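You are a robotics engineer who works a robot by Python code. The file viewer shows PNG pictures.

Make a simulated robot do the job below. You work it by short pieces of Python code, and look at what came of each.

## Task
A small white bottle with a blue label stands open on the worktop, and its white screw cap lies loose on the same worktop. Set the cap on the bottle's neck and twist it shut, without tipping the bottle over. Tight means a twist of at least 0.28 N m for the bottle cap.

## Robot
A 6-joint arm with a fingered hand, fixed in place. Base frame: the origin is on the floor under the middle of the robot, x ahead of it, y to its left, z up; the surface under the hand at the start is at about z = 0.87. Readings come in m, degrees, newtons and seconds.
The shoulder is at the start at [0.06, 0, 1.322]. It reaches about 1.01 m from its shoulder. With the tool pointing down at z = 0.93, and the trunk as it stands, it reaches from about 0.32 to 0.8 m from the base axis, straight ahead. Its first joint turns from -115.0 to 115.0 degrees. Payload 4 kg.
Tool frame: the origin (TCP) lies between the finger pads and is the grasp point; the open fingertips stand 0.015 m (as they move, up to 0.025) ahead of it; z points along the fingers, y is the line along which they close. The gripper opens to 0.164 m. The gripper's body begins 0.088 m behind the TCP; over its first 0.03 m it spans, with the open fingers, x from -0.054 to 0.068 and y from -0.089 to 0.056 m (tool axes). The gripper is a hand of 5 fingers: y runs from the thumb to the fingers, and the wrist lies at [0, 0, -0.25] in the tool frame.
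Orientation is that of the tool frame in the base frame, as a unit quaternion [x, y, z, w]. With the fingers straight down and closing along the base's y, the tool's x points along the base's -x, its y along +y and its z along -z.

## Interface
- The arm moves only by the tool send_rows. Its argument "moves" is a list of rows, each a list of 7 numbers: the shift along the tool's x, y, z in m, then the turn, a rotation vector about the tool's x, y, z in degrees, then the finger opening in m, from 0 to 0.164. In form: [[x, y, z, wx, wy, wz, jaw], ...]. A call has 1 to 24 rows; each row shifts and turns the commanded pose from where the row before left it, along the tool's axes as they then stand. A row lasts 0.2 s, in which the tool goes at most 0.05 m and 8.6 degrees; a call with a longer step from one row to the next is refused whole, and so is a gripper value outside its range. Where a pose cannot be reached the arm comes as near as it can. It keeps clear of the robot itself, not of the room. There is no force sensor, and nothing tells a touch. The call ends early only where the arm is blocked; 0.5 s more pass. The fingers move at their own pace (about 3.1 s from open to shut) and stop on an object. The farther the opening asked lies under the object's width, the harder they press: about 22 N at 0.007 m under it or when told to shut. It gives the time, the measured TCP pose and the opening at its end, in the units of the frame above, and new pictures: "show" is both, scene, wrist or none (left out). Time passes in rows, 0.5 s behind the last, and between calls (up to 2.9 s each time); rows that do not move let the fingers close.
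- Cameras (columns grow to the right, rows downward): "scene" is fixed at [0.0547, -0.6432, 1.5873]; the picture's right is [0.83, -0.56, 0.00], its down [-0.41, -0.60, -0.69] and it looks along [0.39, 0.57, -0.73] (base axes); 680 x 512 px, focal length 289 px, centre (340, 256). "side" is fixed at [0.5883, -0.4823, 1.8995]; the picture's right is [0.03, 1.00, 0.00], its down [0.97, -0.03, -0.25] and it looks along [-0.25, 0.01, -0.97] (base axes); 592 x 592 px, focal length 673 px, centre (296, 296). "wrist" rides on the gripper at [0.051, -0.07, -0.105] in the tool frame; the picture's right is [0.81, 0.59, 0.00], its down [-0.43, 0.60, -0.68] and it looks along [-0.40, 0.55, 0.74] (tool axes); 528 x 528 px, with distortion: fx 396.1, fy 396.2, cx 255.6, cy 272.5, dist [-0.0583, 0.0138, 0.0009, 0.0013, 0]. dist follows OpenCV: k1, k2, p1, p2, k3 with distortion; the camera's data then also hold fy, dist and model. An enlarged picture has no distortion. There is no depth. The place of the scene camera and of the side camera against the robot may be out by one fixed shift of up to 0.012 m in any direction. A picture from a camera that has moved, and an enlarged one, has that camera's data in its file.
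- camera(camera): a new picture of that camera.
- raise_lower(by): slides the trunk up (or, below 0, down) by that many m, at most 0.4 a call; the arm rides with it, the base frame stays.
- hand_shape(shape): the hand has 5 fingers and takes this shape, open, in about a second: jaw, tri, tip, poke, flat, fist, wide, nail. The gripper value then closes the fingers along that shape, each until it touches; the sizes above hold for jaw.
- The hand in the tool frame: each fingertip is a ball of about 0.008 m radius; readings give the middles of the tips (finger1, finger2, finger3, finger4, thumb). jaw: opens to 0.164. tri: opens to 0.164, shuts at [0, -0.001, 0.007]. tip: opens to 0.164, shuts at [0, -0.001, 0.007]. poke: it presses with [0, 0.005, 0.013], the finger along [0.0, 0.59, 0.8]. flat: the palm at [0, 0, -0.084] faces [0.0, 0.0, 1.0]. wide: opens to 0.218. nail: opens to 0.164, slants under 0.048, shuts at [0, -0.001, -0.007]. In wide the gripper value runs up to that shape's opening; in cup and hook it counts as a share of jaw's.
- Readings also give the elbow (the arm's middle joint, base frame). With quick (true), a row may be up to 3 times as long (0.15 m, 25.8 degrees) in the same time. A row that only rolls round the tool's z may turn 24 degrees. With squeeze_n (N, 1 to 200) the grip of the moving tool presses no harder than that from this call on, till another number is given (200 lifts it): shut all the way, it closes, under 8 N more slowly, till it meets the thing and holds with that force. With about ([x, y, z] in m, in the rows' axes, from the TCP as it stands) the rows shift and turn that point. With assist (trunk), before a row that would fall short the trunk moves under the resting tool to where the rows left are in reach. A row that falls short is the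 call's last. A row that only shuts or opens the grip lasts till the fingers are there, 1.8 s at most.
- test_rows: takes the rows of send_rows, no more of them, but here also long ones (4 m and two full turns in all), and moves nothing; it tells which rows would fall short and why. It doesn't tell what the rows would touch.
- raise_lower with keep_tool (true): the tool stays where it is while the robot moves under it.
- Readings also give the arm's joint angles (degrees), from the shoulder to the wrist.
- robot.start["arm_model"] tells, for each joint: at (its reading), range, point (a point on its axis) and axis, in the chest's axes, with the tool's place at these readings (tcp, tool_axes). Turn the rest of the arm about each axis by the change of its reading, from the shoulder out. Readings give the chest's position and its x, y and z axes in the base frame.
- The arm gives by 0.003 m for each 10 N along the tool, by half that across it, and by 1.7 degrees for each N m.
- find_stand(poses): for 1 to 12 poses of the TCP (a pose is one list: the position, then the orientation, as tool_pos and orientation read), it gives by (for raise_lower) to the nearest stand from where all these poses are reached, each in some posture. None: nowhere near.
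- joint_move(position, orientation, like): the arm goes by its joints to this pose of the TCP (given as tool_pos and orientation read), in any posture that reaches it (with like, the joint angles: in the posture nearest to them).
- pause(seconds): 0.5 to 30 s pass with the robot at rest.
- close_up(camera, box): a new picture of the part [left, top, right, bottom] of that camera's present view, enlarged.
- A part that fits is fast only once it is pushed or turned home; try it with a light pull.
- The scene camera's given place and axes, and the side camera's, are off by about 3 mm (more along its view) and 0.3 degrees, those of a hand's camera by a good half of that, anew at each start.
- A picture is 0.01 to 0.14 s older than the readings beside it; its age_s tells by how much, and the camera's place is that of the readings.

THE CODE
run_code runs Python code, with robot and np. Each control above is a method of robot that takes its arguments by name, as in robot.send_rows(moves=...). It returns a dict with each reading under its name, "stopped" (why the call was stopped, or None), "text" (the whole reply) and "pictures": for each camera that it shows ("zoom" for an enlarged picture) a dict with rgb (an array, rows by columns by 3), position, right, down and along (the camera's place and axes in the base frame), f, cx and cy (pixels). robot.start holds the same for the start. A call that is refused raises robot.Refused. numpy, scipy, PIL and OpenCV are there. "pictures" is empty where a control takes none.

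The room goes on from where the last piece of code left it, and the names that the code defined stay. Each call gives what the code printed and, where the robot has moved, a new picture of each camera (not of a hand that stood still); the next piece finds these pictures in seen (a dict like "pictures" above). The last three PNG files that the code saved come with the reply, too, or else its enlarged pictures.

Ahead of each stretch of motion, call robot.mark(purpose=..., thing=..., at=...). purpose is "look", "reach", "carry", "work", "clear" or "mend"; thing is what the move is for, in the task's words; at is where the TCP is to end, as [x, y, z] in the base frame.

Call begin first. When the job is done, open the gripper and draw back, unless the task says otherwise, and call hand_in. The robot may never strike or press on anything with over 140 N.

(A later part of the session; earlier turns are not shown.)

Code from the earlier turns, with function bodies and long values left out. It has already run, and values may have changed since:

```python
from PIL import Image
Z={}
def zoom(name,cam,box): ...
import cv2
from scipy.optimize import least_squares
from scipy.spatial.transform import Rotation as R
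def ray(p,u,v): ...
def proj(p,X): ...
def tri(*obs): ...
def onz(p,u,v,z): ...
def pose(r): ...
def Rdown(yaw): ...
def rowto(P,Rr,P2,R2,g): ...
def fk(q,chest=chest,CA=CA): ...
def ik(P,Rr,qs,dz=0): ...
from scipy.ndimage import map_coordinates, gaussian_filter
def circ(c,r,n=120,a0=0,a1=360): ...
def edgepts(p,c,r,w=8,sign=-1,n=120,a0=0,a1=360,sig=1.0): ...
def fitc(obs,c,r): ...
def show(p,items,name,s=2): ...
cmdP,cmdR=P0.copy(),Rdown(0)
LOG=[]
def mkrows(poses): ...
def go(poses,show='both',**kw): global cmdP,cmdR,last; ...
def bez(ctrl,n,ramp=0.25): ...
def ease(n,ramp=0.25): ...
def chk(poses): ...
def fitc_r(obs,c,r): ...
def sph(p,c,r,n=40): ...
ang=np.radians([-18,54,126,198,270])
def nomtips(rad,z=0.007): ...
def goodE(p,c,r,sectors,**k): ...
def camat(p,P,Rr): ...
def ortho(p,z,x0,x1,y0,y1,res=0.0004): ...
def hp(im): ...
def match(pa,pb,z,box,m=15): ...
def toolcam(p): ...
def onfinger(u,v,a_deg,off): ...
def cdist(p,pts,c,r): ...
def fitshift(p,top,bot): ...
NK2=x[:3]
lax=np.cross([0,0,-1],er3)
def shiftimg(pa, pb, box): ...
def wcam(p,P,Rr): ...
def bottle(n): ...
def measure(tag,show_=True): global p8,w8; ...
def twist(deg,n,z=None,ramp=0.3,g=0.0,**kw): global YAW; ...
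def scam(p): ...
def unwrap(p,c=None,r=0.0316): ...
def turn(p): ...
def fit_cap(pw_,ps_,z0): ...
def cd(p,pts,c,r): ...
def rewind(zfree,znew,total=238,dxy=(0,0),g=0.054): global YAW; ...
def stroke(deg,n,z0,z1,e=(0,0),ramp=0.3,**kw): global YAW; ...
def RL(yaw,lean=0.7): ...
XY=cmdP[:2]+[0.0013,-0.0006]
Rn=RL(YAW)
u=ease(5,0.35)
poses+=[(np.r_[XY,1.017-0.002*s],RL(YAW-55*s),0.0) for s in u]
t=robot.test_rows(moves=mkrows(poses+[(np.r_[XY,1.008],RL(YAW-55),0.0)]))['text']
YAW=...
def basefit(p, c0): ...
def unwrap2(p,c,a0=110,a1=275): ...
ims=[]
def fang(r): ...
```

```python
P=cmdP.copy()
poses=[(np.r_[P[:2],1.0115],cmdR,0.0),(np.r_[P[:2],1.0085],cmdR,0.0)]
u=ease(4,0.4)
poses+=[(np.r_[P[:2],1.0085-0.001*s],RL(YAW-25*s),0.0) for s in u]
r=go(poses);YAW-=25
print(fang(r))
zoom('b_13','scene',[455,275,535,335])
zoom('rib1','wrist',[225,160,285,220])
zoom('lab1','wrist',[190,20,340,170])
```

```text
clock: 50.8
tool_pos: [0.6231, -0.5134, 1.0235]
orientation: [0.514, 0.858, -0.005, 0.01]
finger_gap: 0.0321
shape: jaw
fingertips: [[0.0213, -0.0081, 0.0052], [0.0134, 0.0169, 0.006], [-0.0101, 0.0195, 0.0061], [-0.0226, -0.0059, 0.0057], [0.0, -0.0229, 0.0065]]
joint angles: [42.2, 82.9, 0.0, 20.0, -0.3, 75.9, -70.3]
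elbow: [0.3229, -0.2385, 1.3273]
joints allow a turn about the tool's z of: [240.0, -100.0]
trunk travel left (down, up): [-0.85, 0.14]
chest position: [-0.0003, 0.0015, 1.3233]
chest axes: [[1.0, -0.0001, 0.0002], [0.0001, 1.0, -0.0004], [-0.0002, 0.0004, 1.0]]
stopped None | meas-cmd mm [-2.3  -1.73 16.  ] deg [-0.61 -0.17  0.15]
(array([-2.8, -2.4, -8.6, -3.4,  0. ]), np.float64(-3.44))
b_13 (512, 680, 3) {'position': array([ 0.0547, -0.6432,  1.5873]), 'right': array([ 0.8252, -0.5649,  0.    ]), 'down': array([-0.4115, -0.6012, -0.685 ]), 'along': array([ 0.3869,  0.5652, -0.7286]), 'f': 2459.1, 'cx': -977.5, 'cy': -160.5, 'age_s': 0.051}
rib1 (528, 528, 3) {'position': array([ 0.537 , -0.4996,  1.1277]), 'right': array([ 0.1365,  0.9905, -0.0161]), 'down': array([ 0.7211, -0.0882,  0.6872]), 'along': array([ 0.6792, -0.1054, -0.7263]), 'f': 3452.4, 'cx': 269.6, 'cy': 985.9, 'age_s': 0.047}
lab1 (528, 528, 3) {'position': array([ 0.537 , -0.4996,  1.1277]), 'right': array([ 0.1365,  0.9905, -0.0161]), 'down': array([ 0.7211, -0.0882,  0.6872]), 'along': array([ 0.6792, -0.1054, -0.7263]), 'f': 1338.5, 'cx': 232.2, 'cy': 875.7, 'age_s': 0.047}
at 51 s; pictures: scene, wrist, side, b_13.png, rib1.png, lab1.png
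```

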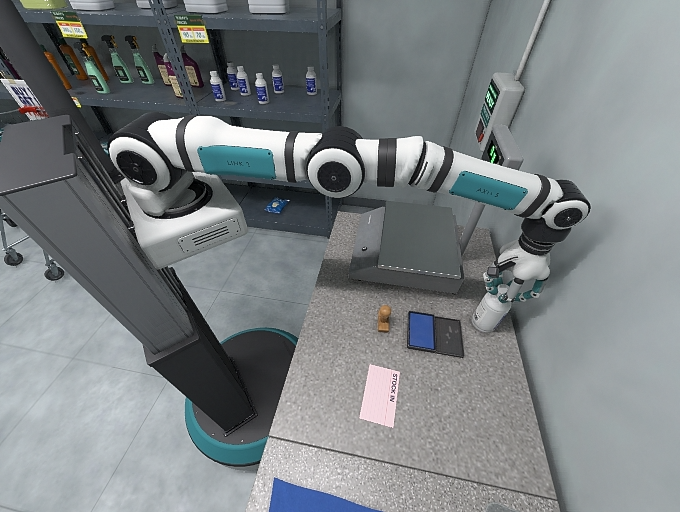

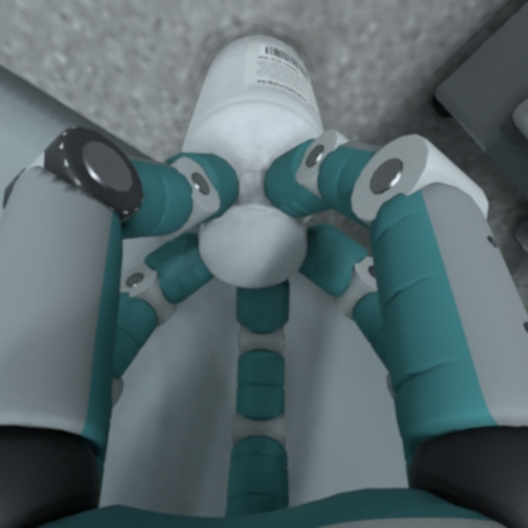

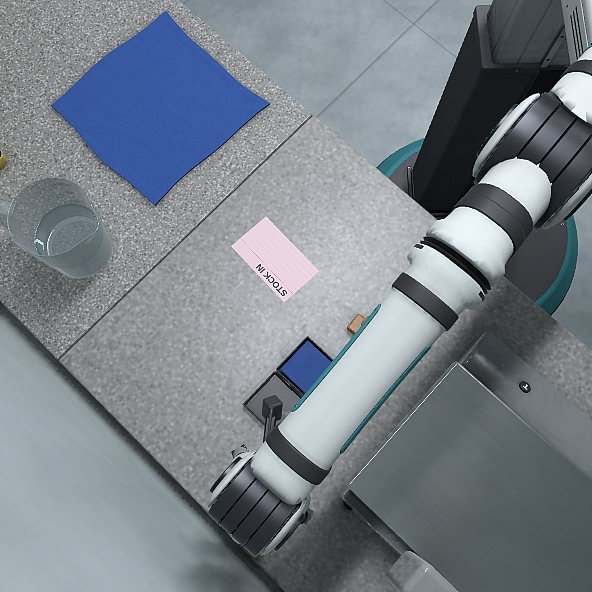

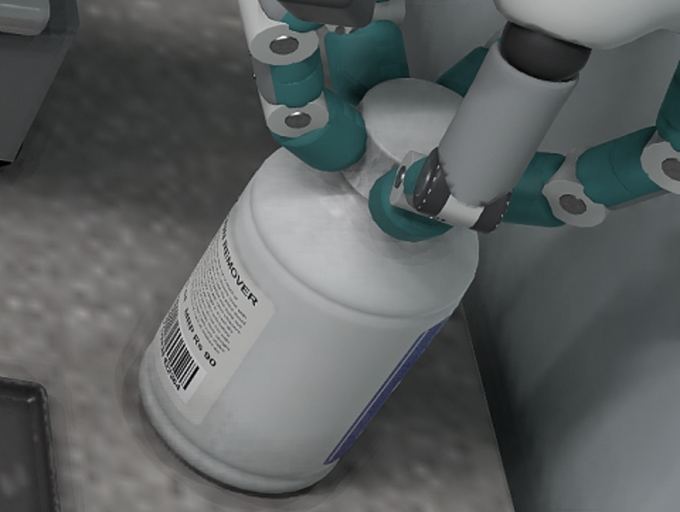

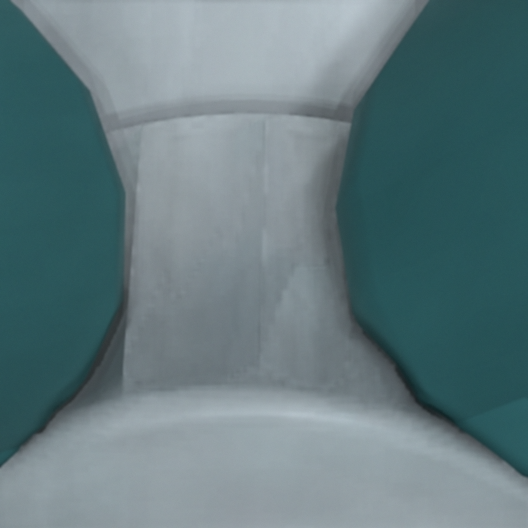

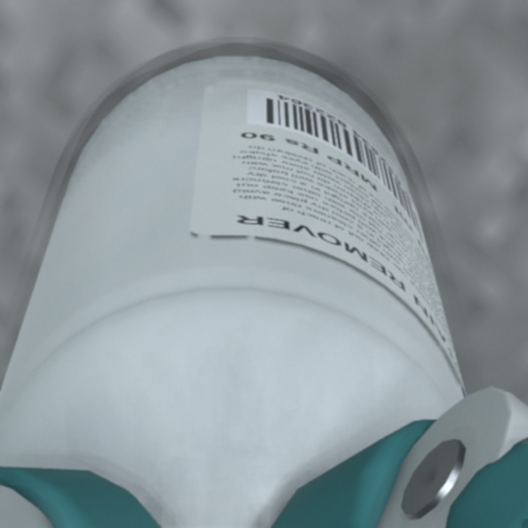

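```python
REF={}
def snap(tag):
    r=robot.close_up(camera='wrist',box=[60,0,468,408]);p=r['pictures']['zoom']
    a=robot.close_up(camera='wrist',box=[60,0,230,170])['pictures']['zoom']
    b=robot.close_up(camera='wrist',box=[290,0,460,170])['pictures']['zoom']
    f=robot.camera(camera='wrist')['pictures']['wrist']
    REF[tag]=dict(p=p,a=a,b=b,f=f,cmdP=cmdP.copy(),cmdR=cmdR,yaw=YAW)
    Image.fromarray(np.hstack([a['rgb'],b['rgb']])).save('a.png')
snap('t50')
for z in (1.002,0.9995,0.996,0.992):
    print(z,robot.test_rows(moves=mkrows([(np.r_[cmdP[:2],z],cmdR,0.0)]))['text'].split('\n')[0], ik(np.r_[cmdP[:2],z],cmdR,last['joint angles'])[0].round(1))
```

```text
1.002 every row is in reach [ 42.2  89.    0.   11.8  -0.   78.3 -70.1]
0.9995 every row is in reach [ 42.2  89.2   0.   11.8  -0.   78.  -70.1]
0.996 every row is in reach [ 42.2  89.4   0.   11.8  -0.   77.7 -70.1]
0.992 every row is in reach [ 42.2  89.7   0.   11.8  -0.   77.4 -70.1]
at 51 s; pictures: scene, wrist, side, a.png
```

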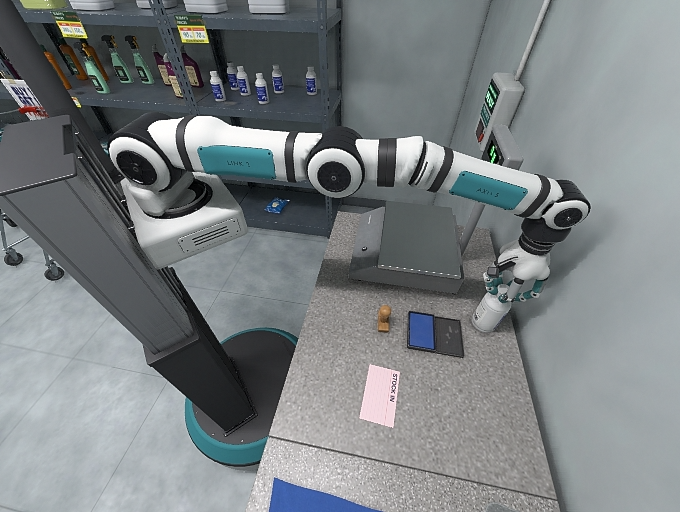

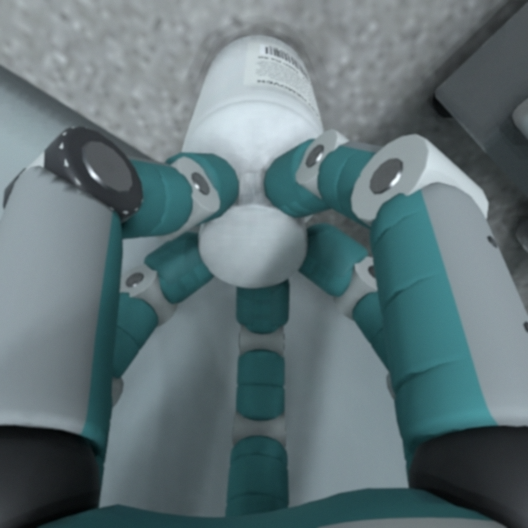

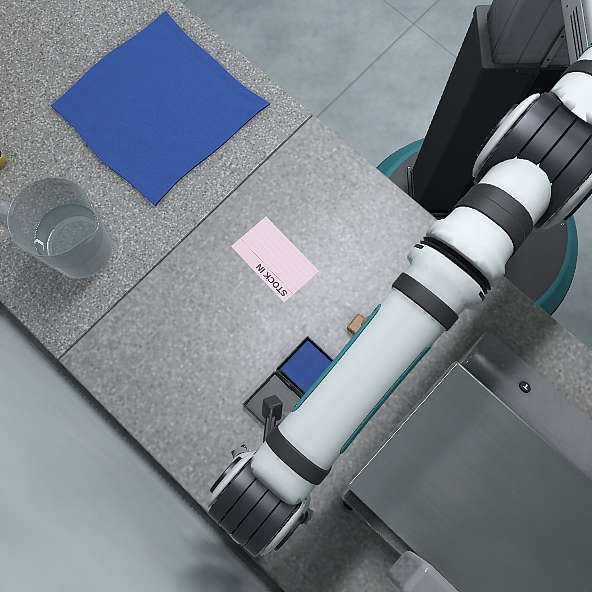

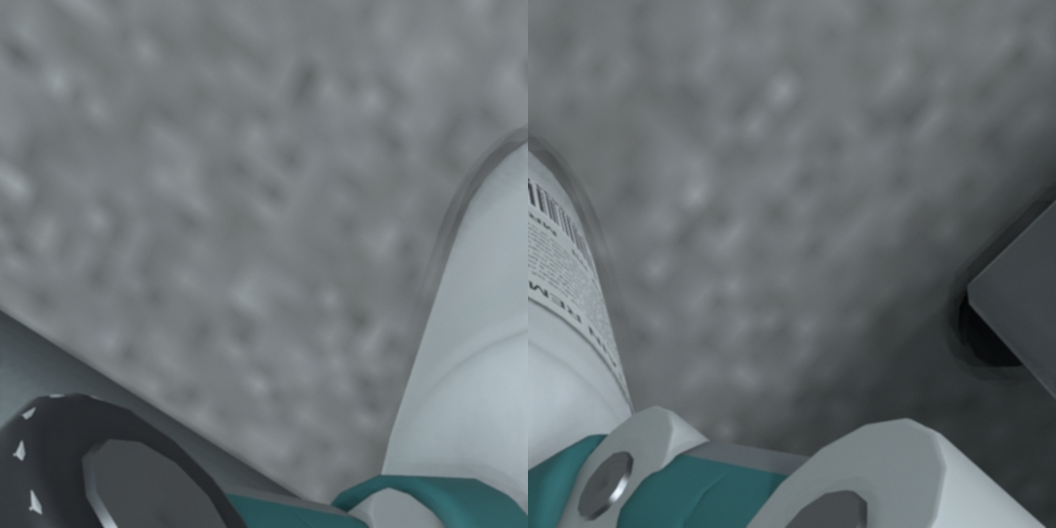

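```python
P=cmdP.copy()
poses=[(np.r_[P[:2],1.0035],cmdR,0.0),(np.r_[P[:2],1.0005],cmdR,0.0)]
u=ease(4,0.4)
poses+=[(np.r_[P[:2],1.0005-0.001*s],RL(YAW-20*s),0.0) for s in u]
r=go(poses);YAW-=20
print(fang(r))
snap('t75')
zoom('b_14','scene',[455,275,535,335])
zoom('rib2','wrist',[225,160,285,220])
zoom('lab2','wrist',[190,20,340,170])
rt=Z['lab2']['right'];print('yaw lag by camera axes',np.degrees(np.arctan2(rt[1],rt[0]))-(144+YAW))
```

```text
clock: 52.3
tool_pos: [0.6248, -0.5145, 1.0229]
orientation: [0.654, 0.756, 0.0, 0.013]
finger_gap: 0.0338
shape: jaw
fingertips: [[0.0198, -0.0117, 0.0048], [0.0162, 0.014, 0.005], [-0.0059, 0.0211, 0.0053], [-0.0226, -0.0012, 0.0049], [0.0002, -0.0229, 0.0052]]
joint angles: [42.3, 82.6, 0.0, 19.6, 0.1, 76.3, -50.5]
elbow: [0.3257, -0.2387, 1.3175]
joints allow a turn about the tool's z of: [220.0, -120.0]
trunk travel left (down, up): [-0.85, 0.14]
chest position: [-0.0028, 0.0011, 1.3115]
chest axes: [[1.0, 0.0, 0.0013], [0.0, 1.0, -0.0012], [-0.0013, 0.0012, 1.0]]
stopped None | meas-cmd mm [-0.6  -2.83 23.4 ] deg [-0.51 -0.61  0.28]
(array([-12.6, -13.2, -20.4, -15. ,   0.5]), np.float64(-12.12))
b_14 (512, 680, 3) {'position': array([ 0.0547, -0.6432,  1.5873]), 'right': array([ 0.8252, -0.5649,  0.    ]), 'down': array([-0.4115, -0.6012, -0.685 ]), 'along': array([ 0.3869,  0.5652, -0.7286]), 'f': 2459.1, 'cx': -977.5, 'cy': -160.5, 'age_s': 0.028}
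rib2 (528, 528, 3) {'position': array([ 0.547 , -0.4709,  1.1247]), 'right': array([ 0.467 ,  0.8843, -0.0065]), 'down': array([ 0.6375, -0.3315,  0.6955]), 'along': array([ 0.6129, -0.3289, -0.7185]), 'f': 3452.4, 'cx': 269.6, 'cy': 985.9, 'age_s': 0.024}
lab2 (528, 528, 3) {'position': array([ 0.547 , -0.4709,  1.1247]), 'right': array([ 0.467 ,  0.8843, -0.0065]), 'down': array([ 0.6375, -0.3315,  0.6955]), 'along': array([ 0.6129, -0.3289, -0.7185]), 'f': 1338.5, 'cx': 232.2, 'cy': 875.7, 'age_s': 0.024}
yaw lag by camera axes 0.16140647965993793
at 52 s; pictures: scene, wrist, side, b_14.png, rib2.png, lab2.png
```

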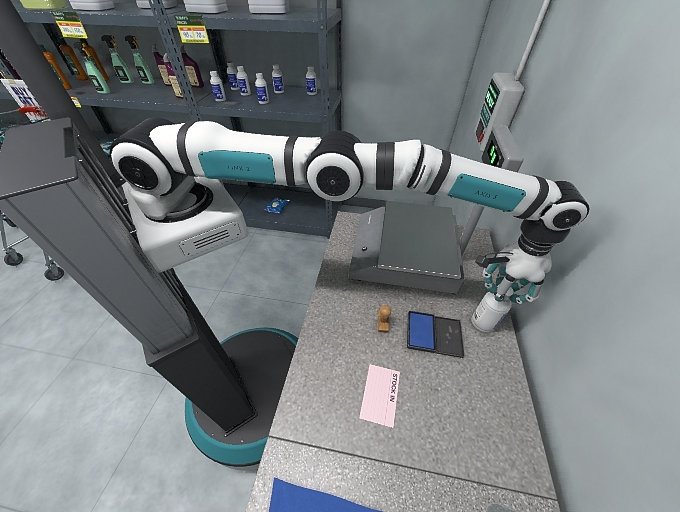

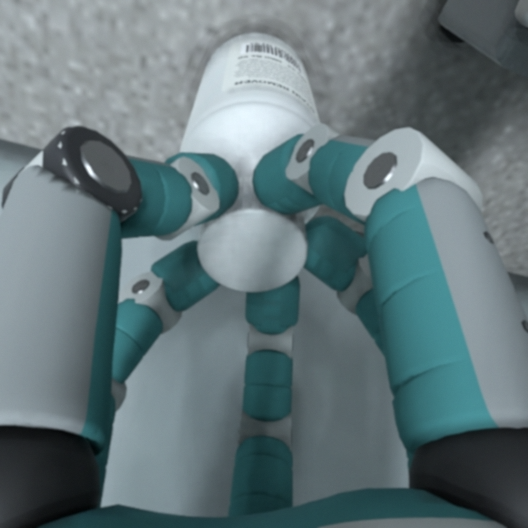

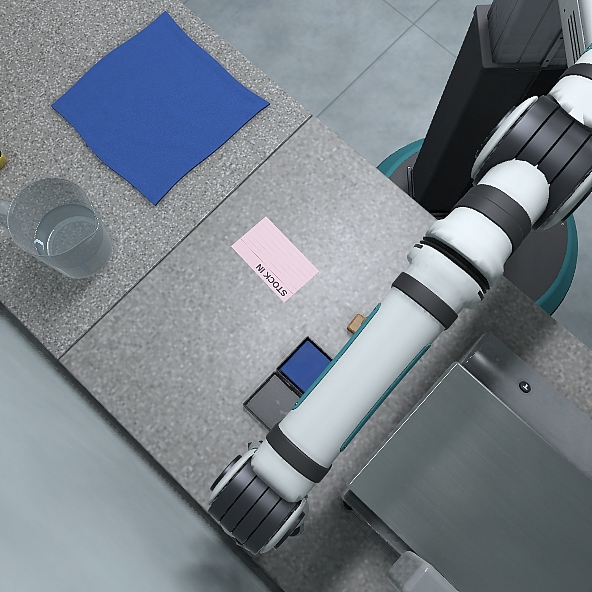

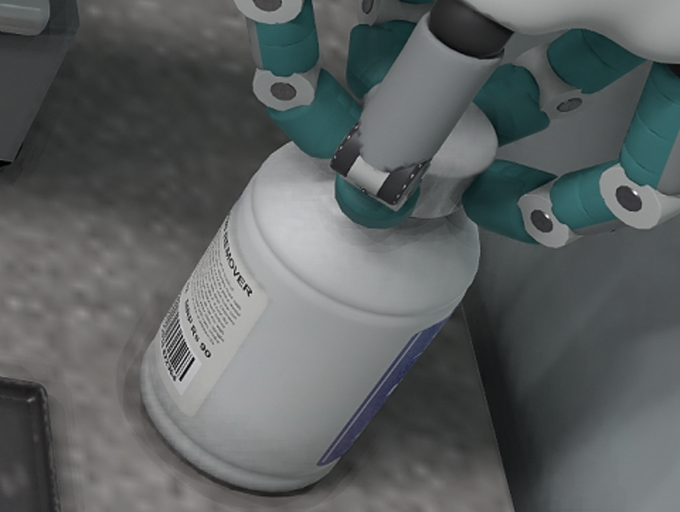

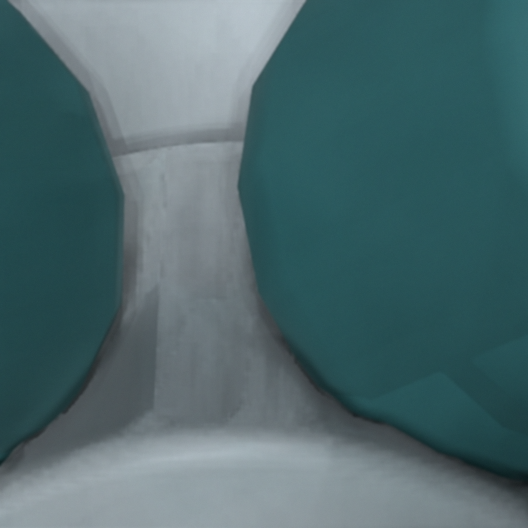

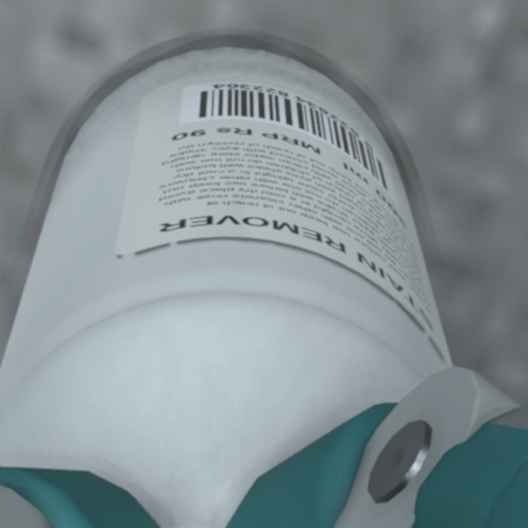

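```python
ZT=0.876
def posed(p,x):
    q=dict(p);Rr=R.from_rotvec(x[3:6]);q['position']=np.array(p['position'])+x[:3]
    for k in('right','down','along'): q[k]=Rr.apply(p[k])
    return q
def ortho_at(p,c,h,res=0.0004):
    xs=c[0]+np.arange(-h,h+1)*res;ys=c[1]+np.arange(-h,h+1)*res;X,Y=np.meshgrid(xs,ys,indexing='ij')
    uv=proj(p,np.stack([X.ravel(),Y.ravel(),np.full(X.size,ZT)],1)).reshape(*X.shape,2).astype(np.float32)-.5
    ok=uv.min()>1 and uv[...,0].max()<p['rgb'].shape[1]-2 and uv[...,1].max()<p['rgb'].shape[0]-2
    return cv2.remap(p['rgb'],uv[...,0],uv[...,1],cv2.INTER_CUBIC),ok
def hp2(im):
    g=im.astype(np.float32).mean(2);return cv2.GaussianBlur(g,(0,0),1.5)-cv2.GaussianBlur(g,(0,0),7)
def relpose(A,B,m=12,h=22,qmin=0.85):
    x=np.zeros(6)
    for it in range(3):
        Bq=posed(B,x);XA=[];UV=[]
        for cx in np.arange(0.48,0.78,0.008):
            for cy in np.arange(-0.66,-0.36,0.008):
                if np.hypot(cx-0.624,cy+0.513)<0.045: continue
                a,ok=ortho_at(A,(cx,cy),h);
                if not ok: continue
                b,ok=ortho_at(Bq,(cx,cy),h+m)
                if not ok: continue
                if np.ptp(cv2.GaussianBlur(a.mean(2),(0,0),2))>60 or np.abs(a[...,0].astype(int)-a[...,1]).max()>22: continue
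                cc=cv2.matchTemplate(hp2(b),hp2(a),cv2.TM_CCOEFF_NORMED);i,j=np.unravel_index(cc.argmax(),cc.shape)
                if cc.max()<qmin or min(i,j)==0 or max(i,j)==2*m: continue
                di=.5*(cc[i-1,j]-cc[i+1,j])/(cc[i-1,j]-2*cc[i,j]+cc[i+1,j]);dj=.5*(cc[i,j-1]-cc[i,j+1])/(cc[i,j-1]-2*cc[i,j]+cc[i,j+1])
                XA.append([cx,cy,ZT]);UV.append(proj(Bq,[cx+(i+di-m)*.0004,cy+(j+dj-m)*.0004,ZT])[0])
        XA=np.array(XA);UV=np.array(UV)
        o=least_squares(lambda x:np.r_[(proj(posed(B,x),XA)-UV).ravel(),x[3:5]/0.003*0.3],x,x_scale=0.001,loss='soft_l1',f_scale=0.2);x=o.x
    cov=np.linalg.inv(o.jac.T@o.jac)*np.mean(o.fun**2)
    print('n',len(XA),'rms px',np.sqrt(np.mean(o.fun**2)).round(2),'corr mm',(x[:3]*1000).round(2),'deg',np.degrees(x[3:]).round(3),'sd yaw',np.degrees(np.sqrt(cov[5,5])).round(3))
    return posed(B,x)
def camR(p): return R.from_matrix(np.array([p['right'],p['down'],p['along']]).T)
def lagdiff(a,b):
    A,B=REF[a],REF[b];Bq=relpose(A['f'],B['f'])
    d=camR(Bq)*camR(A['f']).inv()*(B['cmdR']*A['cmdR'].inv()).inv()
    print(a,'->',b,'extra rotation (deg, base axes)',np.degrees(d.as_rotvec()).round(3))
lagdiff('t50','t75')
```

```text
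n 54 rms px 0.2 corr mm [-1.01 -1.44  0.07] deg [-0.    -0.029 -0.028] sd yaw 0.028
t50 -> t75 extra rotation (deg, base axes) [ 0.032 -0.672 -0.013]
at 52 s; pictures: none, as the robot has not moved
```

```python
P=cmdP.copy()
r=go([(np.r_[P[:2],z],cmdR,0.0) for z in (1.006,1.014,1.020,1.023)])
print(fang(r))
snap('free')
lagdiff('t75','free')
zoom('b_15','scene',[455,275,535,335])
zoom('rib3','wrist',[225,160,285,220])
zoom('lab3','wrist',[190,20,340,170])
rt=Z['lab3']['right'];print('yaw lag by camera axes',np.degrees(np.arctan2(rt[1],rt[0]))-(144+YAW))
```

```text
clock: 54.1
tool_pos: [0.6244, -0.5122, 1.0249]
orientation: [0.656, 0.755, 0.001, 0.007]
finger_gap: 0.0313
shape: jaw
fingertips: [[0.0197, -0.0114, 0.0064], [0.0162, 0.0154, 0.0064], [-0.007, 0.0203, 0.0056], [-0.022, -0.0019, 0.006], [0.0006, -0.024, 0.0053]]
joint angles: [42.3, 80.6, 0.0, 22.7, 0.2, 75.8, -50.4]
elbow: [0.3229, -0.2355, 1.3323]
joints allow a turn about the tool's z of: [220.0, -120.0]
trunk travel left (down, up): [-0.84, 0.15]
chest position: [0.0015, -0.0019, 1.3125]
chest axes: [[1.0, 0.0001, -0.0016], [-0.0001, 1.0, 0.0009], [0.0016, -0.0009, 1.0]]
stopped None | meas-cmd mm [-1.   -0.53  1.9 ] deg [ 0.03 -0.16  0.03]
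(array([-12.1, -10.5, -17. , -13.1,   1.4]), np.float64(-10.22))
n 146 rms px 0.69 corr mm [0.89 0.82 0.08] deg [0.025 0.122 0.012] sd yaw 0.04
t75 -> free extra rotation (deg, base axes) [ 0.56   0.495 -0.133]
b_15 (512, 680, 3) {'position': array([ 0.0547, -0.6432,  1.5873]), 'right': array([ 0.8252, -0.5649,  0.    ]), 'down': array([-0.4115, -0.6012, -0.685 ]), 'along': array([ 0.3869,  0.5652, -0.7286]), 'f': 2459.1, 'cx': -977.5, 'cy': -160.5, 'age_s': 0.037}
rib3 (528, 528, 3) {'position': array([ 0.5476, -0.4716,  1.1276]), 'right': array([ 0.4691,  0.8831, -0.0013]), 'down': array([ 0.6411, -0.3396,  0.6882]), 'along': array([ 0.6073, -0.3237, -0.7255]), 'f': 3452.4, 'cx': 269.6, 'cy': 985.9, 'age_s': 0.034}
lab3 (528, 528, 3) {'position': array([ 0.5476, -0.4716,  1.1276]), 'right': array([ 0.4691,  0.8831, -0.0013]), 'down': array([ 0.6411, -0.3396,  0.6882]), 'along': array([ 0.6073, -0.3237, -0.7255]), 'f': 1338.5, 'cx': 232.2, 'cy': 875.7, 'age_s': 0.034}
yaw lag by camera axes 0.02289752481699736
at 54 s; pictures: scene, wrist, side, b_15.png, rib3.png, lab3.png
```

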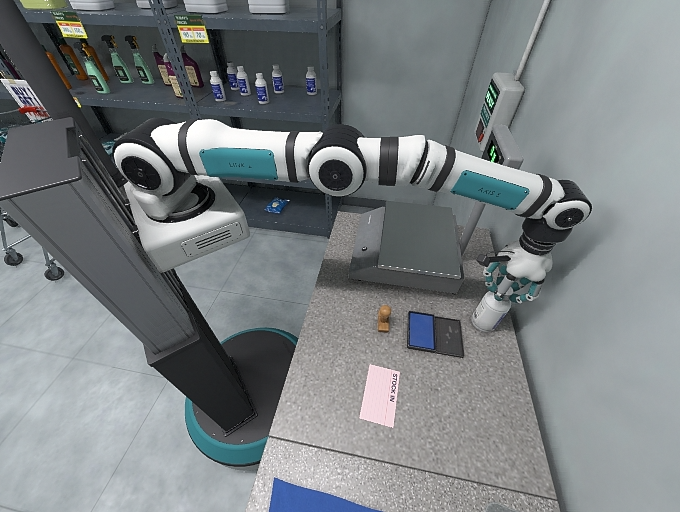

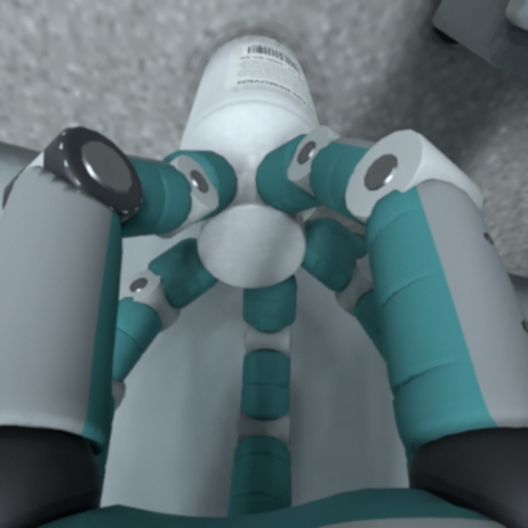

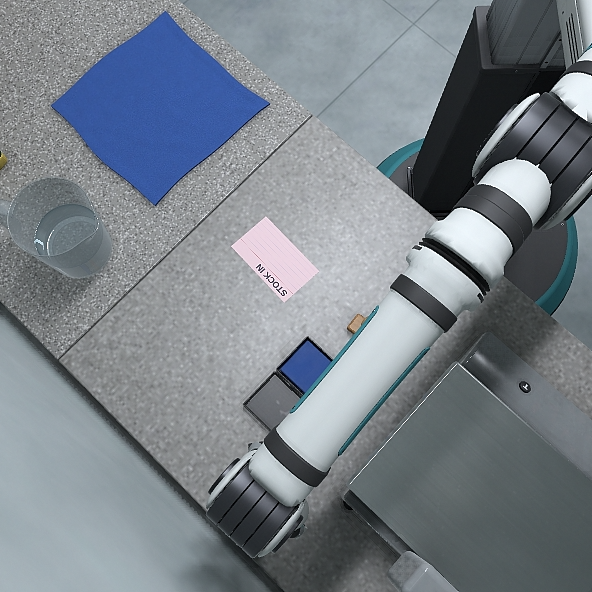

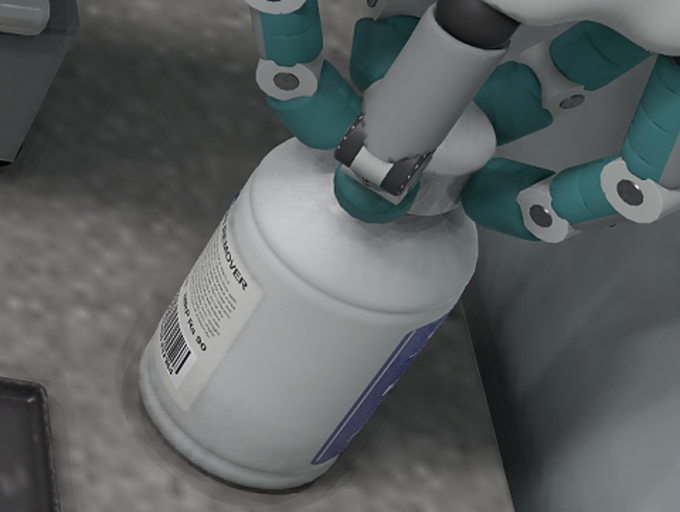

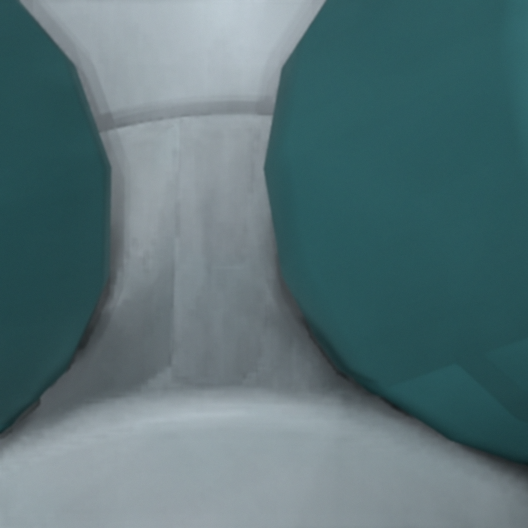

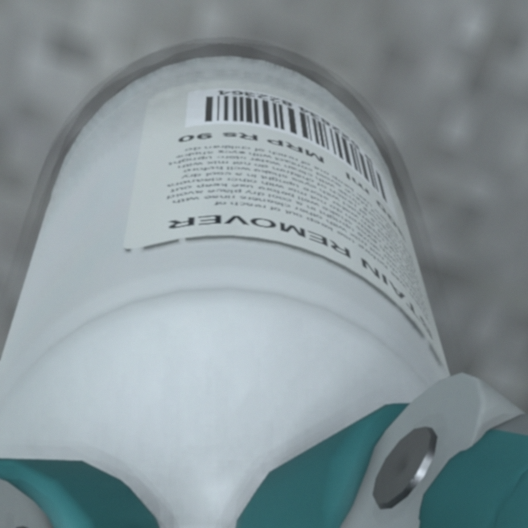

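```python
for P_,R_,r_ in LOG:
    j=r_['joint angles'];p_,rr_=fk(j,np.array(r_['chest position']),np.array(r_['chest axes']).T);Pm,Rm=pose(r_)
    ca=np.array(r_['chest axes'])[2]
    print('%5.1f'%r_['clock'],'meas-cmd',((Pm-P_)*1000).round(1),'fk-meas',((p_-Pm)*1000).round(1),'rot meas-cmd',np.degrees((Rm*R_.inv()).as_rotvec()).round(2),'fk-cmd',np.degrees((rr_*R_.inv()).as_rotvec()).round(2),'tilt',ca[:2])
```

```text
4.3 meas-cmd [ 0.2 -1.2 -0.3] fk-meas [-0.6 -2.3 -0. ] rot meas-cmd [0.06 0.1  0.15] fk-cmd [-0.08 -0.02  0.17] tilt [ 0.0005 -0.0017]
  5.8 meas-cmd [-0.3 -0.5  0.6] fk-meas [-1.  -1.3 -2.2] rot meas-cmd [0.   0.   0.15] fk-cmd [0.12 0.03 0.18] tilt [ 0.0005 -0.0018]
  8.1 meas-cmd [-0.6  0.5  1.2] fk-meas [-2.1 -1.4 -1.5] rot meas-cmd [0.   0.   0.15] fk-cmd [0.03 0.   0.08] tilt [ 0.0004 -0.0018]
 11.9 meas-cmd [-0.6  0.3  0.5] fk-meas [-1.  -3.2  1.4] rot meas-cmd [0.   0.   0.17] fk-cmd [-0.03 -0.1   0.1 ] tilt [ 0.0018 -0.0012]
 14.0 meas-cmd [-1.4 -0.6 -0.7] fk-meas [-1.7 -0.4  1. ] rot meas-cmd [0.15 0.11 0.06] fk-cmd [0.24 0.05 0.08] tilt [ 0.0018 -0.0012]
 15.5 meas-cmd [-0.3 -0.6  0.8] fk-meas [-1.9 -0.7  0.6] rot meas-cmd [0.26 0.13 0.06] fk-cmd [ 0.18 -0.02  0.08] tilt [ 0.0018 -0.0012]
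 16.7 meas-cmd [-1.   0.5  6. ] fk-meas [-1.3 -1.8  0.7] rot meas-cmd [ 0.05 -0.02  0.06] fk-cmd [ 0.13 -0.07  0.08] tilt [ 0.001  -0.0004]
 18.0 meas-cmd [-1.2 -0.6  3.8] fk-meas [-0.3 -0.7  1.5] rot meas-cmd [0.04 0.24 0.06] fk-cmd [0.07 0.16 0.02] tilt [ 0.0014 -0.0007]
 20.9 meas-cmd [-1.4  0.6  2. ] fk-meas [-0.5  0.5  0.1] rot meas-cmd [-0.29 -0.01 -0.13] fk-cmd [-0.11 -0.06 -0.17] tilt [ 0.0015 -0.001 ]
 25.0 meas-cmd [-1.6  0.  -0.1] fk-meas [-1.3  0.2 -0.1] rot meas-cmd [ 0.09 -0.25  0.17] fk-cmd [ 0.11 -0.23  0.15] tilt [ 0.0018 -0.0011]
 28.1 meas-cmd [-2.  -0.9  4.3] fk-meas [0.  1.1 0.7] rot meas-cmd [-0.06 -0.06 -0.01] fk-cmd [-0.13 -0.21  0.01] tilt [ 0.0012 -0.0006]
 29.6 meas-cmd [0.3 0.3 7.1] fk-meas [-1.9  0.5 -0.2] rot meas-cmd [ 0.05 -0.21  0.07] fk-cmd [ 0.08 -0.27 -0.05] tilt [ 0.0012 -0.0006]
 31.1 meas-cmd [-1.3 -2.5  7.9] fk-meas [-0.7  1.8 -0.7] rot meas-cmd [-0.18 -0.05 -0.13] fk-cmd [-0.19 -0.15 -0.08] tilt [ 0.0012 -0.0007]
 35.2 meas-cmd [-1.9 -1.7  0.6] fk-meas [-0.5  0.1  1.1] rot meas-cmd [-0.1   0.19  0.17] fk-cmd [-0.03  0.19  0.05] tilt [ 0.002  -0.0013]
 38.4 meas-cmd [-1.2 -1.1  7.4] fk-meas [-1.3  0.5  0.3] rot meas-cmd [-0.35  0.11 -0.16] fk-cmd [-0.21 -0.03 -0.15] tilt [ 0.0008 -0.0005]
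 40.1 meas-cmd [-0.2 -0.5  8.8] fk-meas [-2.  -0.1  0.4] rot meas-cmd [-0.42 -0.25  0.17] fk-cmd [-0.29 -0.25  0.13] tilt [ 0.0007 -0.0002]
 41.6 meas-cmd [-0.1 -0.8  9.3] fk-meas [-2.1  1.3  0.8] rot meas-cmd [-0.3  -0.38 -0.13] fk-cmd [-0.23 -0.33 -0.09] tilt [0.0005 0.    ]
 45.9 meas-cmd [-2.5  0.5  0.8] fk-meas [-0.2 -1.2 -0.6] rot meas-cmd [ 0.07 -0.14 -0.17] fk-cmd [ 0.18 -0.16 -0.15] tilt [ 0.0018 -0.0012]
 49.3 meas-cmd [-0.9 -0.6 10.8] fk-meas [-2.  -0.4  0.6] rot meas-cmd [-0.25 -0.21 -0.09] fk-cmd [-0.22 -0.18 -0.08] tilt [ 0.0006 -0.0003]
 50.8 meas-cmd [-2.3 -1.7 16. ] fk-meas [-0.3  0.9  3.5] rot meas-cmd [-0.61 -0.17  0.15] fk-cmd [-0.54 -0.24  0.16] tilt [-0.0002  0.0004]
 52.3 meas-cmd [-0.6 -2.8 23.4] fk-meas [-2.6  0.4  0.2] rot meas-cmd [-0.51 -0.61  0.28] fk-cmd [-0.5  -0.79  0.18] tilt [-0.0013  0.0012]
 54.1 meas-cmd [-1.  -0.5  1.9] fk-meas [-1.4 -1.2  0.9] rot meas-cmd [ 0.03 -0.16  0.03] fk-cmd [ 0.1  -0.25  0.06] tilt [ 0.0016 -0.0009]
at 54 s; pictures: none, as the robot has not moved
```

```python
def side_edges(p):
    s=scam(p);g=gaussian_filter(p['rgb'].astype(float).mean(2),0.9)
    c0=NK2[:2]+[0.0008,-0.001];d=c0-s['position'][:2];D=np.linalg.norm(d);d/=D;lat=np.array([d[1],-d[0]])
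    out={}
    for nm,sg in(('L',-1),('R',1)):
        res=[]
        for z in np.arange(0.893,0.968,0.002):
            t=np.arange(0.026,0.037,0.00005)
            X=np.c_[c0[0]+sg*t*lat[0],c0[1]+sg*t*lat[1],np.full(len(t),z)]
            uv=proj(s,X);v=map_coordinates(g,[uv[:,1]-.5,uv[:,0]-.5],order=3);dv=-np.gradient(v);k=dv.argmax()
            res.append((z,sg*t[k]*1000,dv[k]))
        out[nm]=np.array(res)
    return out
E0=side_edges(Z['b_3'])
for k,lab in [('scene_b','free0'),('b_ref','18N'),('b_1','11N'),('b_2','6N'),('b_3','free'),('b_4','13N'),('b_5','21N'),('b_6','24N'),('b_7','free'),('b_8','22N'),('b_9','26N'),('b_10','28N'),('b_11','free'),('b_12','32N'),('b_13','50N'),('b_14','75N'),('b_15','5N')]:
    E=side_edges(Z[k]);dl=E['L'][:,1]-E0['L'][:,1];z=E['L'][:,0]-0.877
    o=least_squares(lambda x:x[0]+x[1]*z*1000-dl,[0,0],loss='soft_l1',f_scale=0.05)
    print('%-8s %-6s base shift %.2f mm  tilt %.2f deg  rms %.2f'%(k,lab,o.x[0],np.degrees(o.x[1]),np.median(abs(o.fun))))
```

```text
scene_b  free0  base shift -0.75 mm  tilt 0.04 deg  rms 0.02
b_ref    18N    base shift -0.29 mm  tilt 0.03 deg  rms 0.01
b_1      11N    base shift 0.67 mm  tilt -0.02 deg  rms 0.01
b_2      6N     base shift 0.06 mm  tilt -0.00 deg  rms 0.01
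b_3      free   base shift 0.00 mm  tilt 0.00 deg  rms 0.00
b_4      13N    base shift 0.54 mm  tilt 0.03 deg  rms 0.02
b_5      21N    base shift 1.66 mm  tilt -0.01 deg  rms 0.01
b_6      24N    base shift 1.95 mm  tilt -0.08 deg  rms 0.02
b_7      free   base shift 1.70 mm  tilt 0.01 deg  rms 0.01
b_8      22N    base shift 0.88 mm  tilt -0.03 deg  rms 0.01
b_9      26N    base shift 1.19 mm  tilt 0.03 deg  rms 0.02
b_10     28N    base shift 1.50 mm  tilt 0.01 deg  rms 0.01
b_11     free   base shift 1.60 mm  tilt 0.01 deg  rms 0.01
b_12     32N    base shift 2.48 mm  tilt -0.11 deg  rms 0.03
b_13     50N    base shift 2.19 mm  tilt 0.09 deg  rms 0.06
b_14     75N    base shift 2.30 mm  tilt 0.02 deg  rms 0.07
b_15     5N     base shift 1.64 mm  tilt 0.02 deg  rms 0.08
at 54 s; pictures: none, as the robot has not moved
```

```python
def tilt(k,ref='b_15'):
    Ea=side_edges(Z[ref]);E=side_edges(Z[k]);dl=E['L'][:,1]-Ea['L'][:,1];z=E['L'][:,0]-0.877
    o=least_squares(lambda x:x[0]+x[1]*z*1000-dl,[0,0],loss='soft_l1',f_scale=0.05)
    print('base shift %.2f mm  tilt %.2f deg  top shift %.2f  rms %.2f'%(o.x[0],np.degrees(o.x[1]),o.x[0]+o.x[1]*148,np.median(abs(o.fun))))
P=cmdP.copy();D=np.array([-0.0009,0.0039,0])
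robot.mark(purpose='look',thing='small white bottle',at=(P+D+[0,0,-0.003]).tolist())
r=go([(P+[0,0,-0.003],cmdR,0.0),(P+D*0.4+[0,0,-0.003],cmdR,0.0),(P+D*0.8+[0,0,-0.003],cmdR,0.0),(P+D+[0,0,-0.003],cmdR,0.0)])
zoom('b_16','scene',[455,275,535,335]);tilt('b_16');print(fang(r))
```

```text
clock: 55.4
tool_pos: [0.6244, -0.5082, 1.0246]
orientation: [0.656, 0.754, -0.002, 0.006]
finger_gap: 0.0313
shape: jaw
fingertips: [[0.0189, -0.0121, 0.0051], [0.0157, 0.0137, 0.0058], [-0.0068, 0.0193, 0.005], [-0.0228, -0.001, 0.0049], [0.0007, -0.0231, 0.0064]]
joint angles: [42.0, 79.1, 0.0, 25.6, -0.1, 74.4, -49.9]
elbow: [0.3231, -0.2386, 1.3399]
joints allow a turn about the tool's z of: [220.0, -120.0]
trunk travel left (down, up): [-0.84, 0.15]
chest position: [0.001, -0.0019, 1.3125]
chest axes: [[1.0, -0.0001, -0.0012], [0.0001, 1.0, 0.0009], [0.0012, -0.0009, 1.0]]
stopped None | meas-cmd mm [-0.1  -0.43  4.6 ] deg [-0.15  0.15 -0.05]
b_16 (512, 680, 3) {'position': array([ 0.0547, -0.6432,  1.5873]), 'right': array([ 0.8252, -0.5649,  0.    ]), 'down': array([-0.4115, -0.6012, -0.685 ]), 'along': array([ 0.3869,  0.5652, -0.7286]), 'f': 2459.1, 'cx': -977.5, 'cy': -160.5, 'age_s': 0.048}
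base shift -1.53 mm  tilt -0.67 deg  top shift -3.25  rms 0.07
(array([-14.6, -12.9, -16.6, -15.5,   1.7]), np.float64(-11.57))
at 55 s; pictures: scene, wrist, side, b_16.png
```

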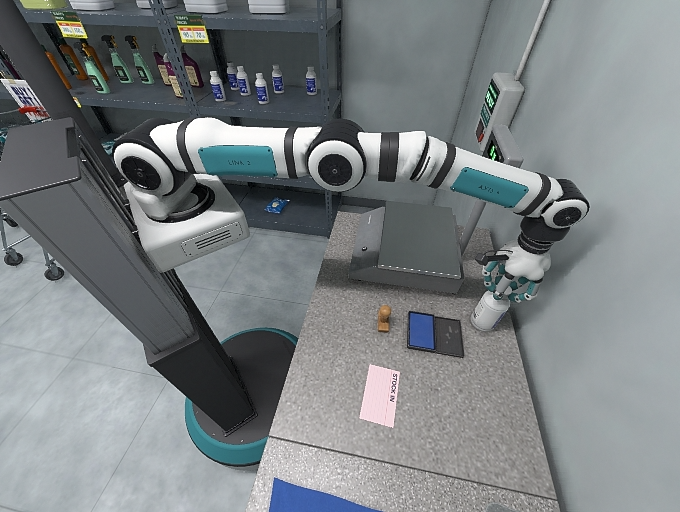

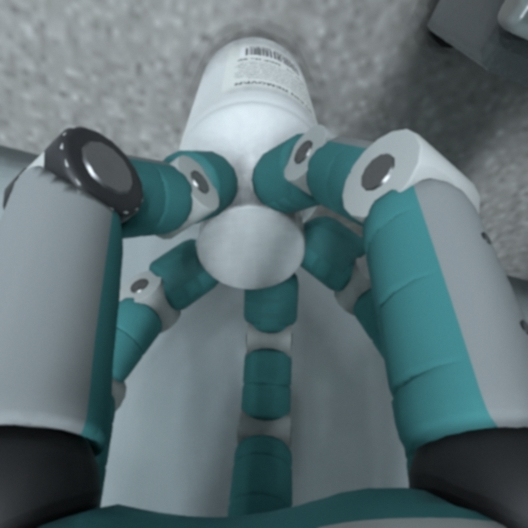

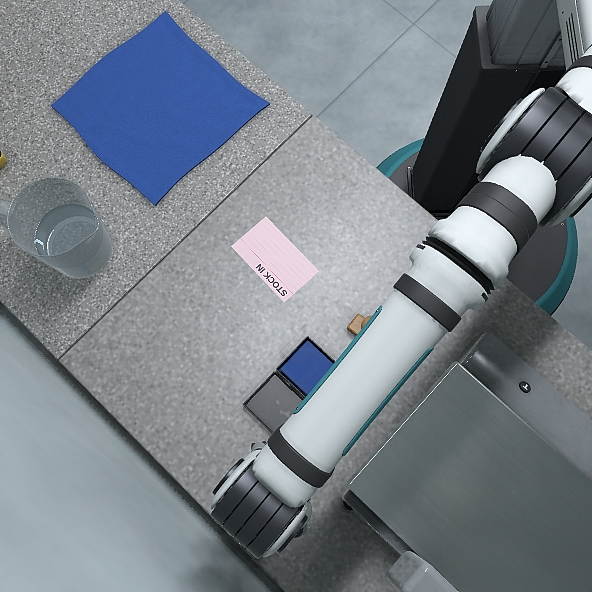

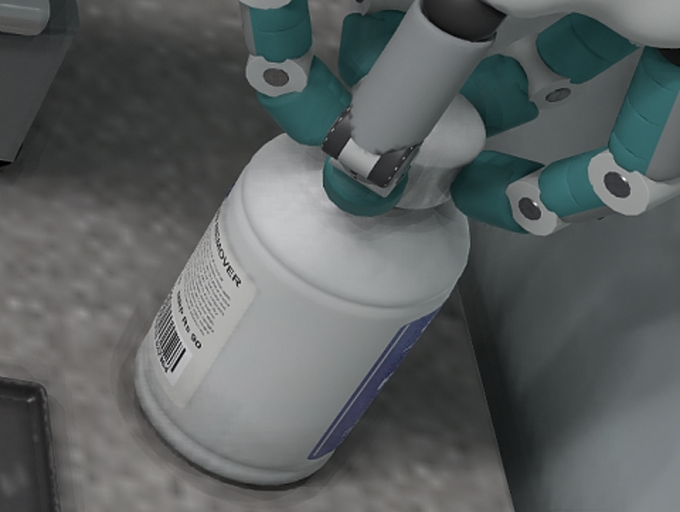

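```python
def az_on(p,u,v,c,r):
    o,d=ray(p,u,v);oc=o[:2]-c[:2];a=d[:2]@d[:2];b=2*oc@d[:2];cc=oc@oc-r*r
    t=(-b-np.sqrt(b*b-4*a*cc))/(2*a);X=o+t*d;return np.degrees(np.arctan2(X[1]-c[1],X[0]-c[0]))%360,X[2]
def axis_from(p,uL,vL,uR,vR,r):
    # centre of a vertical cylinder from its two silhouette points
    ns=[];o=np.array(p['position'])[:2]
    for (u,v),sg in(((uL,vL),1),((uR,vR),-1)):
        d=ray(p,u,v)[1][:2];ns.append(d/np.linalg.norm(d))
    m=ns[0]+ns[1];m/=np.linalg.norm(m);half=np.arccos(ns[0]@ns[1])/2;return o+m*r/np.sin(half),m
for k,rk,bar,sil,rib,capu in [('lab0','rib0',(287,120),(38,270,436,300),(289,240),252.3),('lab1','rib1',(266,110),(38,270,438,300),(263,250),252.7),('lab2','rib2',(200,104),(22,290,428,300),(158,290),251.7),('lab3','rib3',(206,108),(24,280,426,300),(177,250),250.7)]:
    p=Z[k];c,m=axis_from(p,*sil,0.0312);c=np.array(p['position'])[:2]+m*0.0845
    a=az_on(p,*bar,c,0.0314)[0]
    q=Z[rk];uc=(capu-255.6)/396.1*q['f']+q['cx'];d=ray(q,uc,(246-272.5)/396.1*q['f']+q['cy'])[1][:2];cc=np.array(q['position'])[:2]+d/np.linalg.norm(d)*0.0845
    b=az_on(q,*rib,cc,0.0182)[0]
    print(k,'barcode edge az %.1f  rib az %.1f  rib-label %.1f'%(a,b,b-a))
print('start: barcode edge az',110+587*.25)
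```

```text
lab0 barcode edge az 182.4  rib az 191.5  rib-label 9.1
lab1 barcode edge az 163.9  rib az 170.2  rib-label 6.3
lab2 barcode edge az 158.5  rib az 160.5  rib-label 2.1
lab3 barcode edge az 156.3  rib az 157.4  rib-label 1.1
start: barcode edge az 256.75
at 55 s; pictures: none, as the robot has not moved
```

```python
P=cmdP.copy();XY=P[:2]+[0.0,-0.0008]
robot.mark(purpose='carry',thing='small white bottle',at=[*XY,1.024])
u=ease(7,0.3)
poses=[(np.r_[XY,1.025],cmdR,0.0),(np.r_[XY,1.029],cmdR,0.0)]+[(np.r_[XY,1.029],RL(YAW+100*s),0.0) for s in u]
poses+=[(np.r_[XY,1.026],RL(YAW+100),0.0),(np.r_[XY,1.0238],RL(YAW+100),0.0)]
r=go(poses);YAW+=100
zoom('b_17','scene',[455,275,535,335]);tilt('b_17','b_3');print(turn(Z['b_17']),fang(r))
zoom('rib4','wrist',[225,160,285,220])
zoom('lab4','wrist',[190,20,340,170])
```

```text
clock: 58.0
tool_pos: [0.623, -0.5089, 1.0241]
orientation: [-0.154, 0.988, -0.004, 0.002]
finger_gap: 0.0314
shape: jaw
fingertips: [[0.0184, -0.012, 0.0065], [0.0157, 0.0137, 0.0058], [-0.0068, 0.0193, 0.005], [-0.0218, -0.0011, 0.0053], [-0.0002, -0.024, 0.0061]]
joint angles: [42.2, 78.6, 0.0, 26.4, -0.1, 74.3, -149.9]
elbow: [0.3235, -0.2373, 1.3436]
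joints allow a turn about the tool's z of: [320.0, -20.0]
trunk travel left (down, up): [-0.848, 0.142]
chest position: [0.0016, -0.0022, 1.3126]
chest axes: [[1.0, -0.0001, -0.0016], [0.0001, 1.0, 0.0011], [0.0016, -0.0011, 1.0]]
stopped None | meas-cmd mm [-1.5  -0.33  0.3 ] deg [ 0.06  0.22 -0.28]
b_17 (512, 680, 3) {'position': array([ 0.0547, -0.6432,  1.5873]), 'right': array([ 0.8252, -0.5649,  0.    ]), 'down': array([-0.4115, -0.6012, -0.685 ]), 'along': array([ 0.3869,  0.5652, -0.7286]), 'f': 2459.1, 'cx': -977.5, 'cy': -160.5, 'age_s': 0.044}
base shift -0.08 mm  tilt -0.09 deg  top shift -0.30  rms 0.04
{'cw_deg': np.float64(-5.5), 'dz_mm': np.float64(1.7999999999999998), 'q': 0.9352995753288269} (array([-15.1, -12.9, -16.6, -15.1,  -0.5]), np.float64(-12.04))
rib4 (528, 528, 3) {'position': array([ 0.5957, -0.5909,  1.13  ]), 'right': array([-0.9499,  0.3123, -0.0093]), 'down': array([0.2249, 0.7041, 0.6735]), 'along': array([ 0.2169,  0.6377, -0.7391]), 'f': 3452.4, 'cx': 269.6, 'cy': 985.9, 'age_s': 0.041}
lab4 (528, 528, 3) {'position': array([ 0.5957, -0.5909,  1.13  ]), 'right': array([-0.9499,  0.3123, -0.0093]), 'down': array([0.2249, 0.7041, 0.6735]), 'along': array([ 0.2169,  0.6377, -0.7391]), 'f': 1338.5, 'cx': 232.2, 'cy': 875.7, 'age_s': 0.041}
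at 58 s; pictures: scene, wrist, side, b_17.png, rib4.png, lab4.png
```

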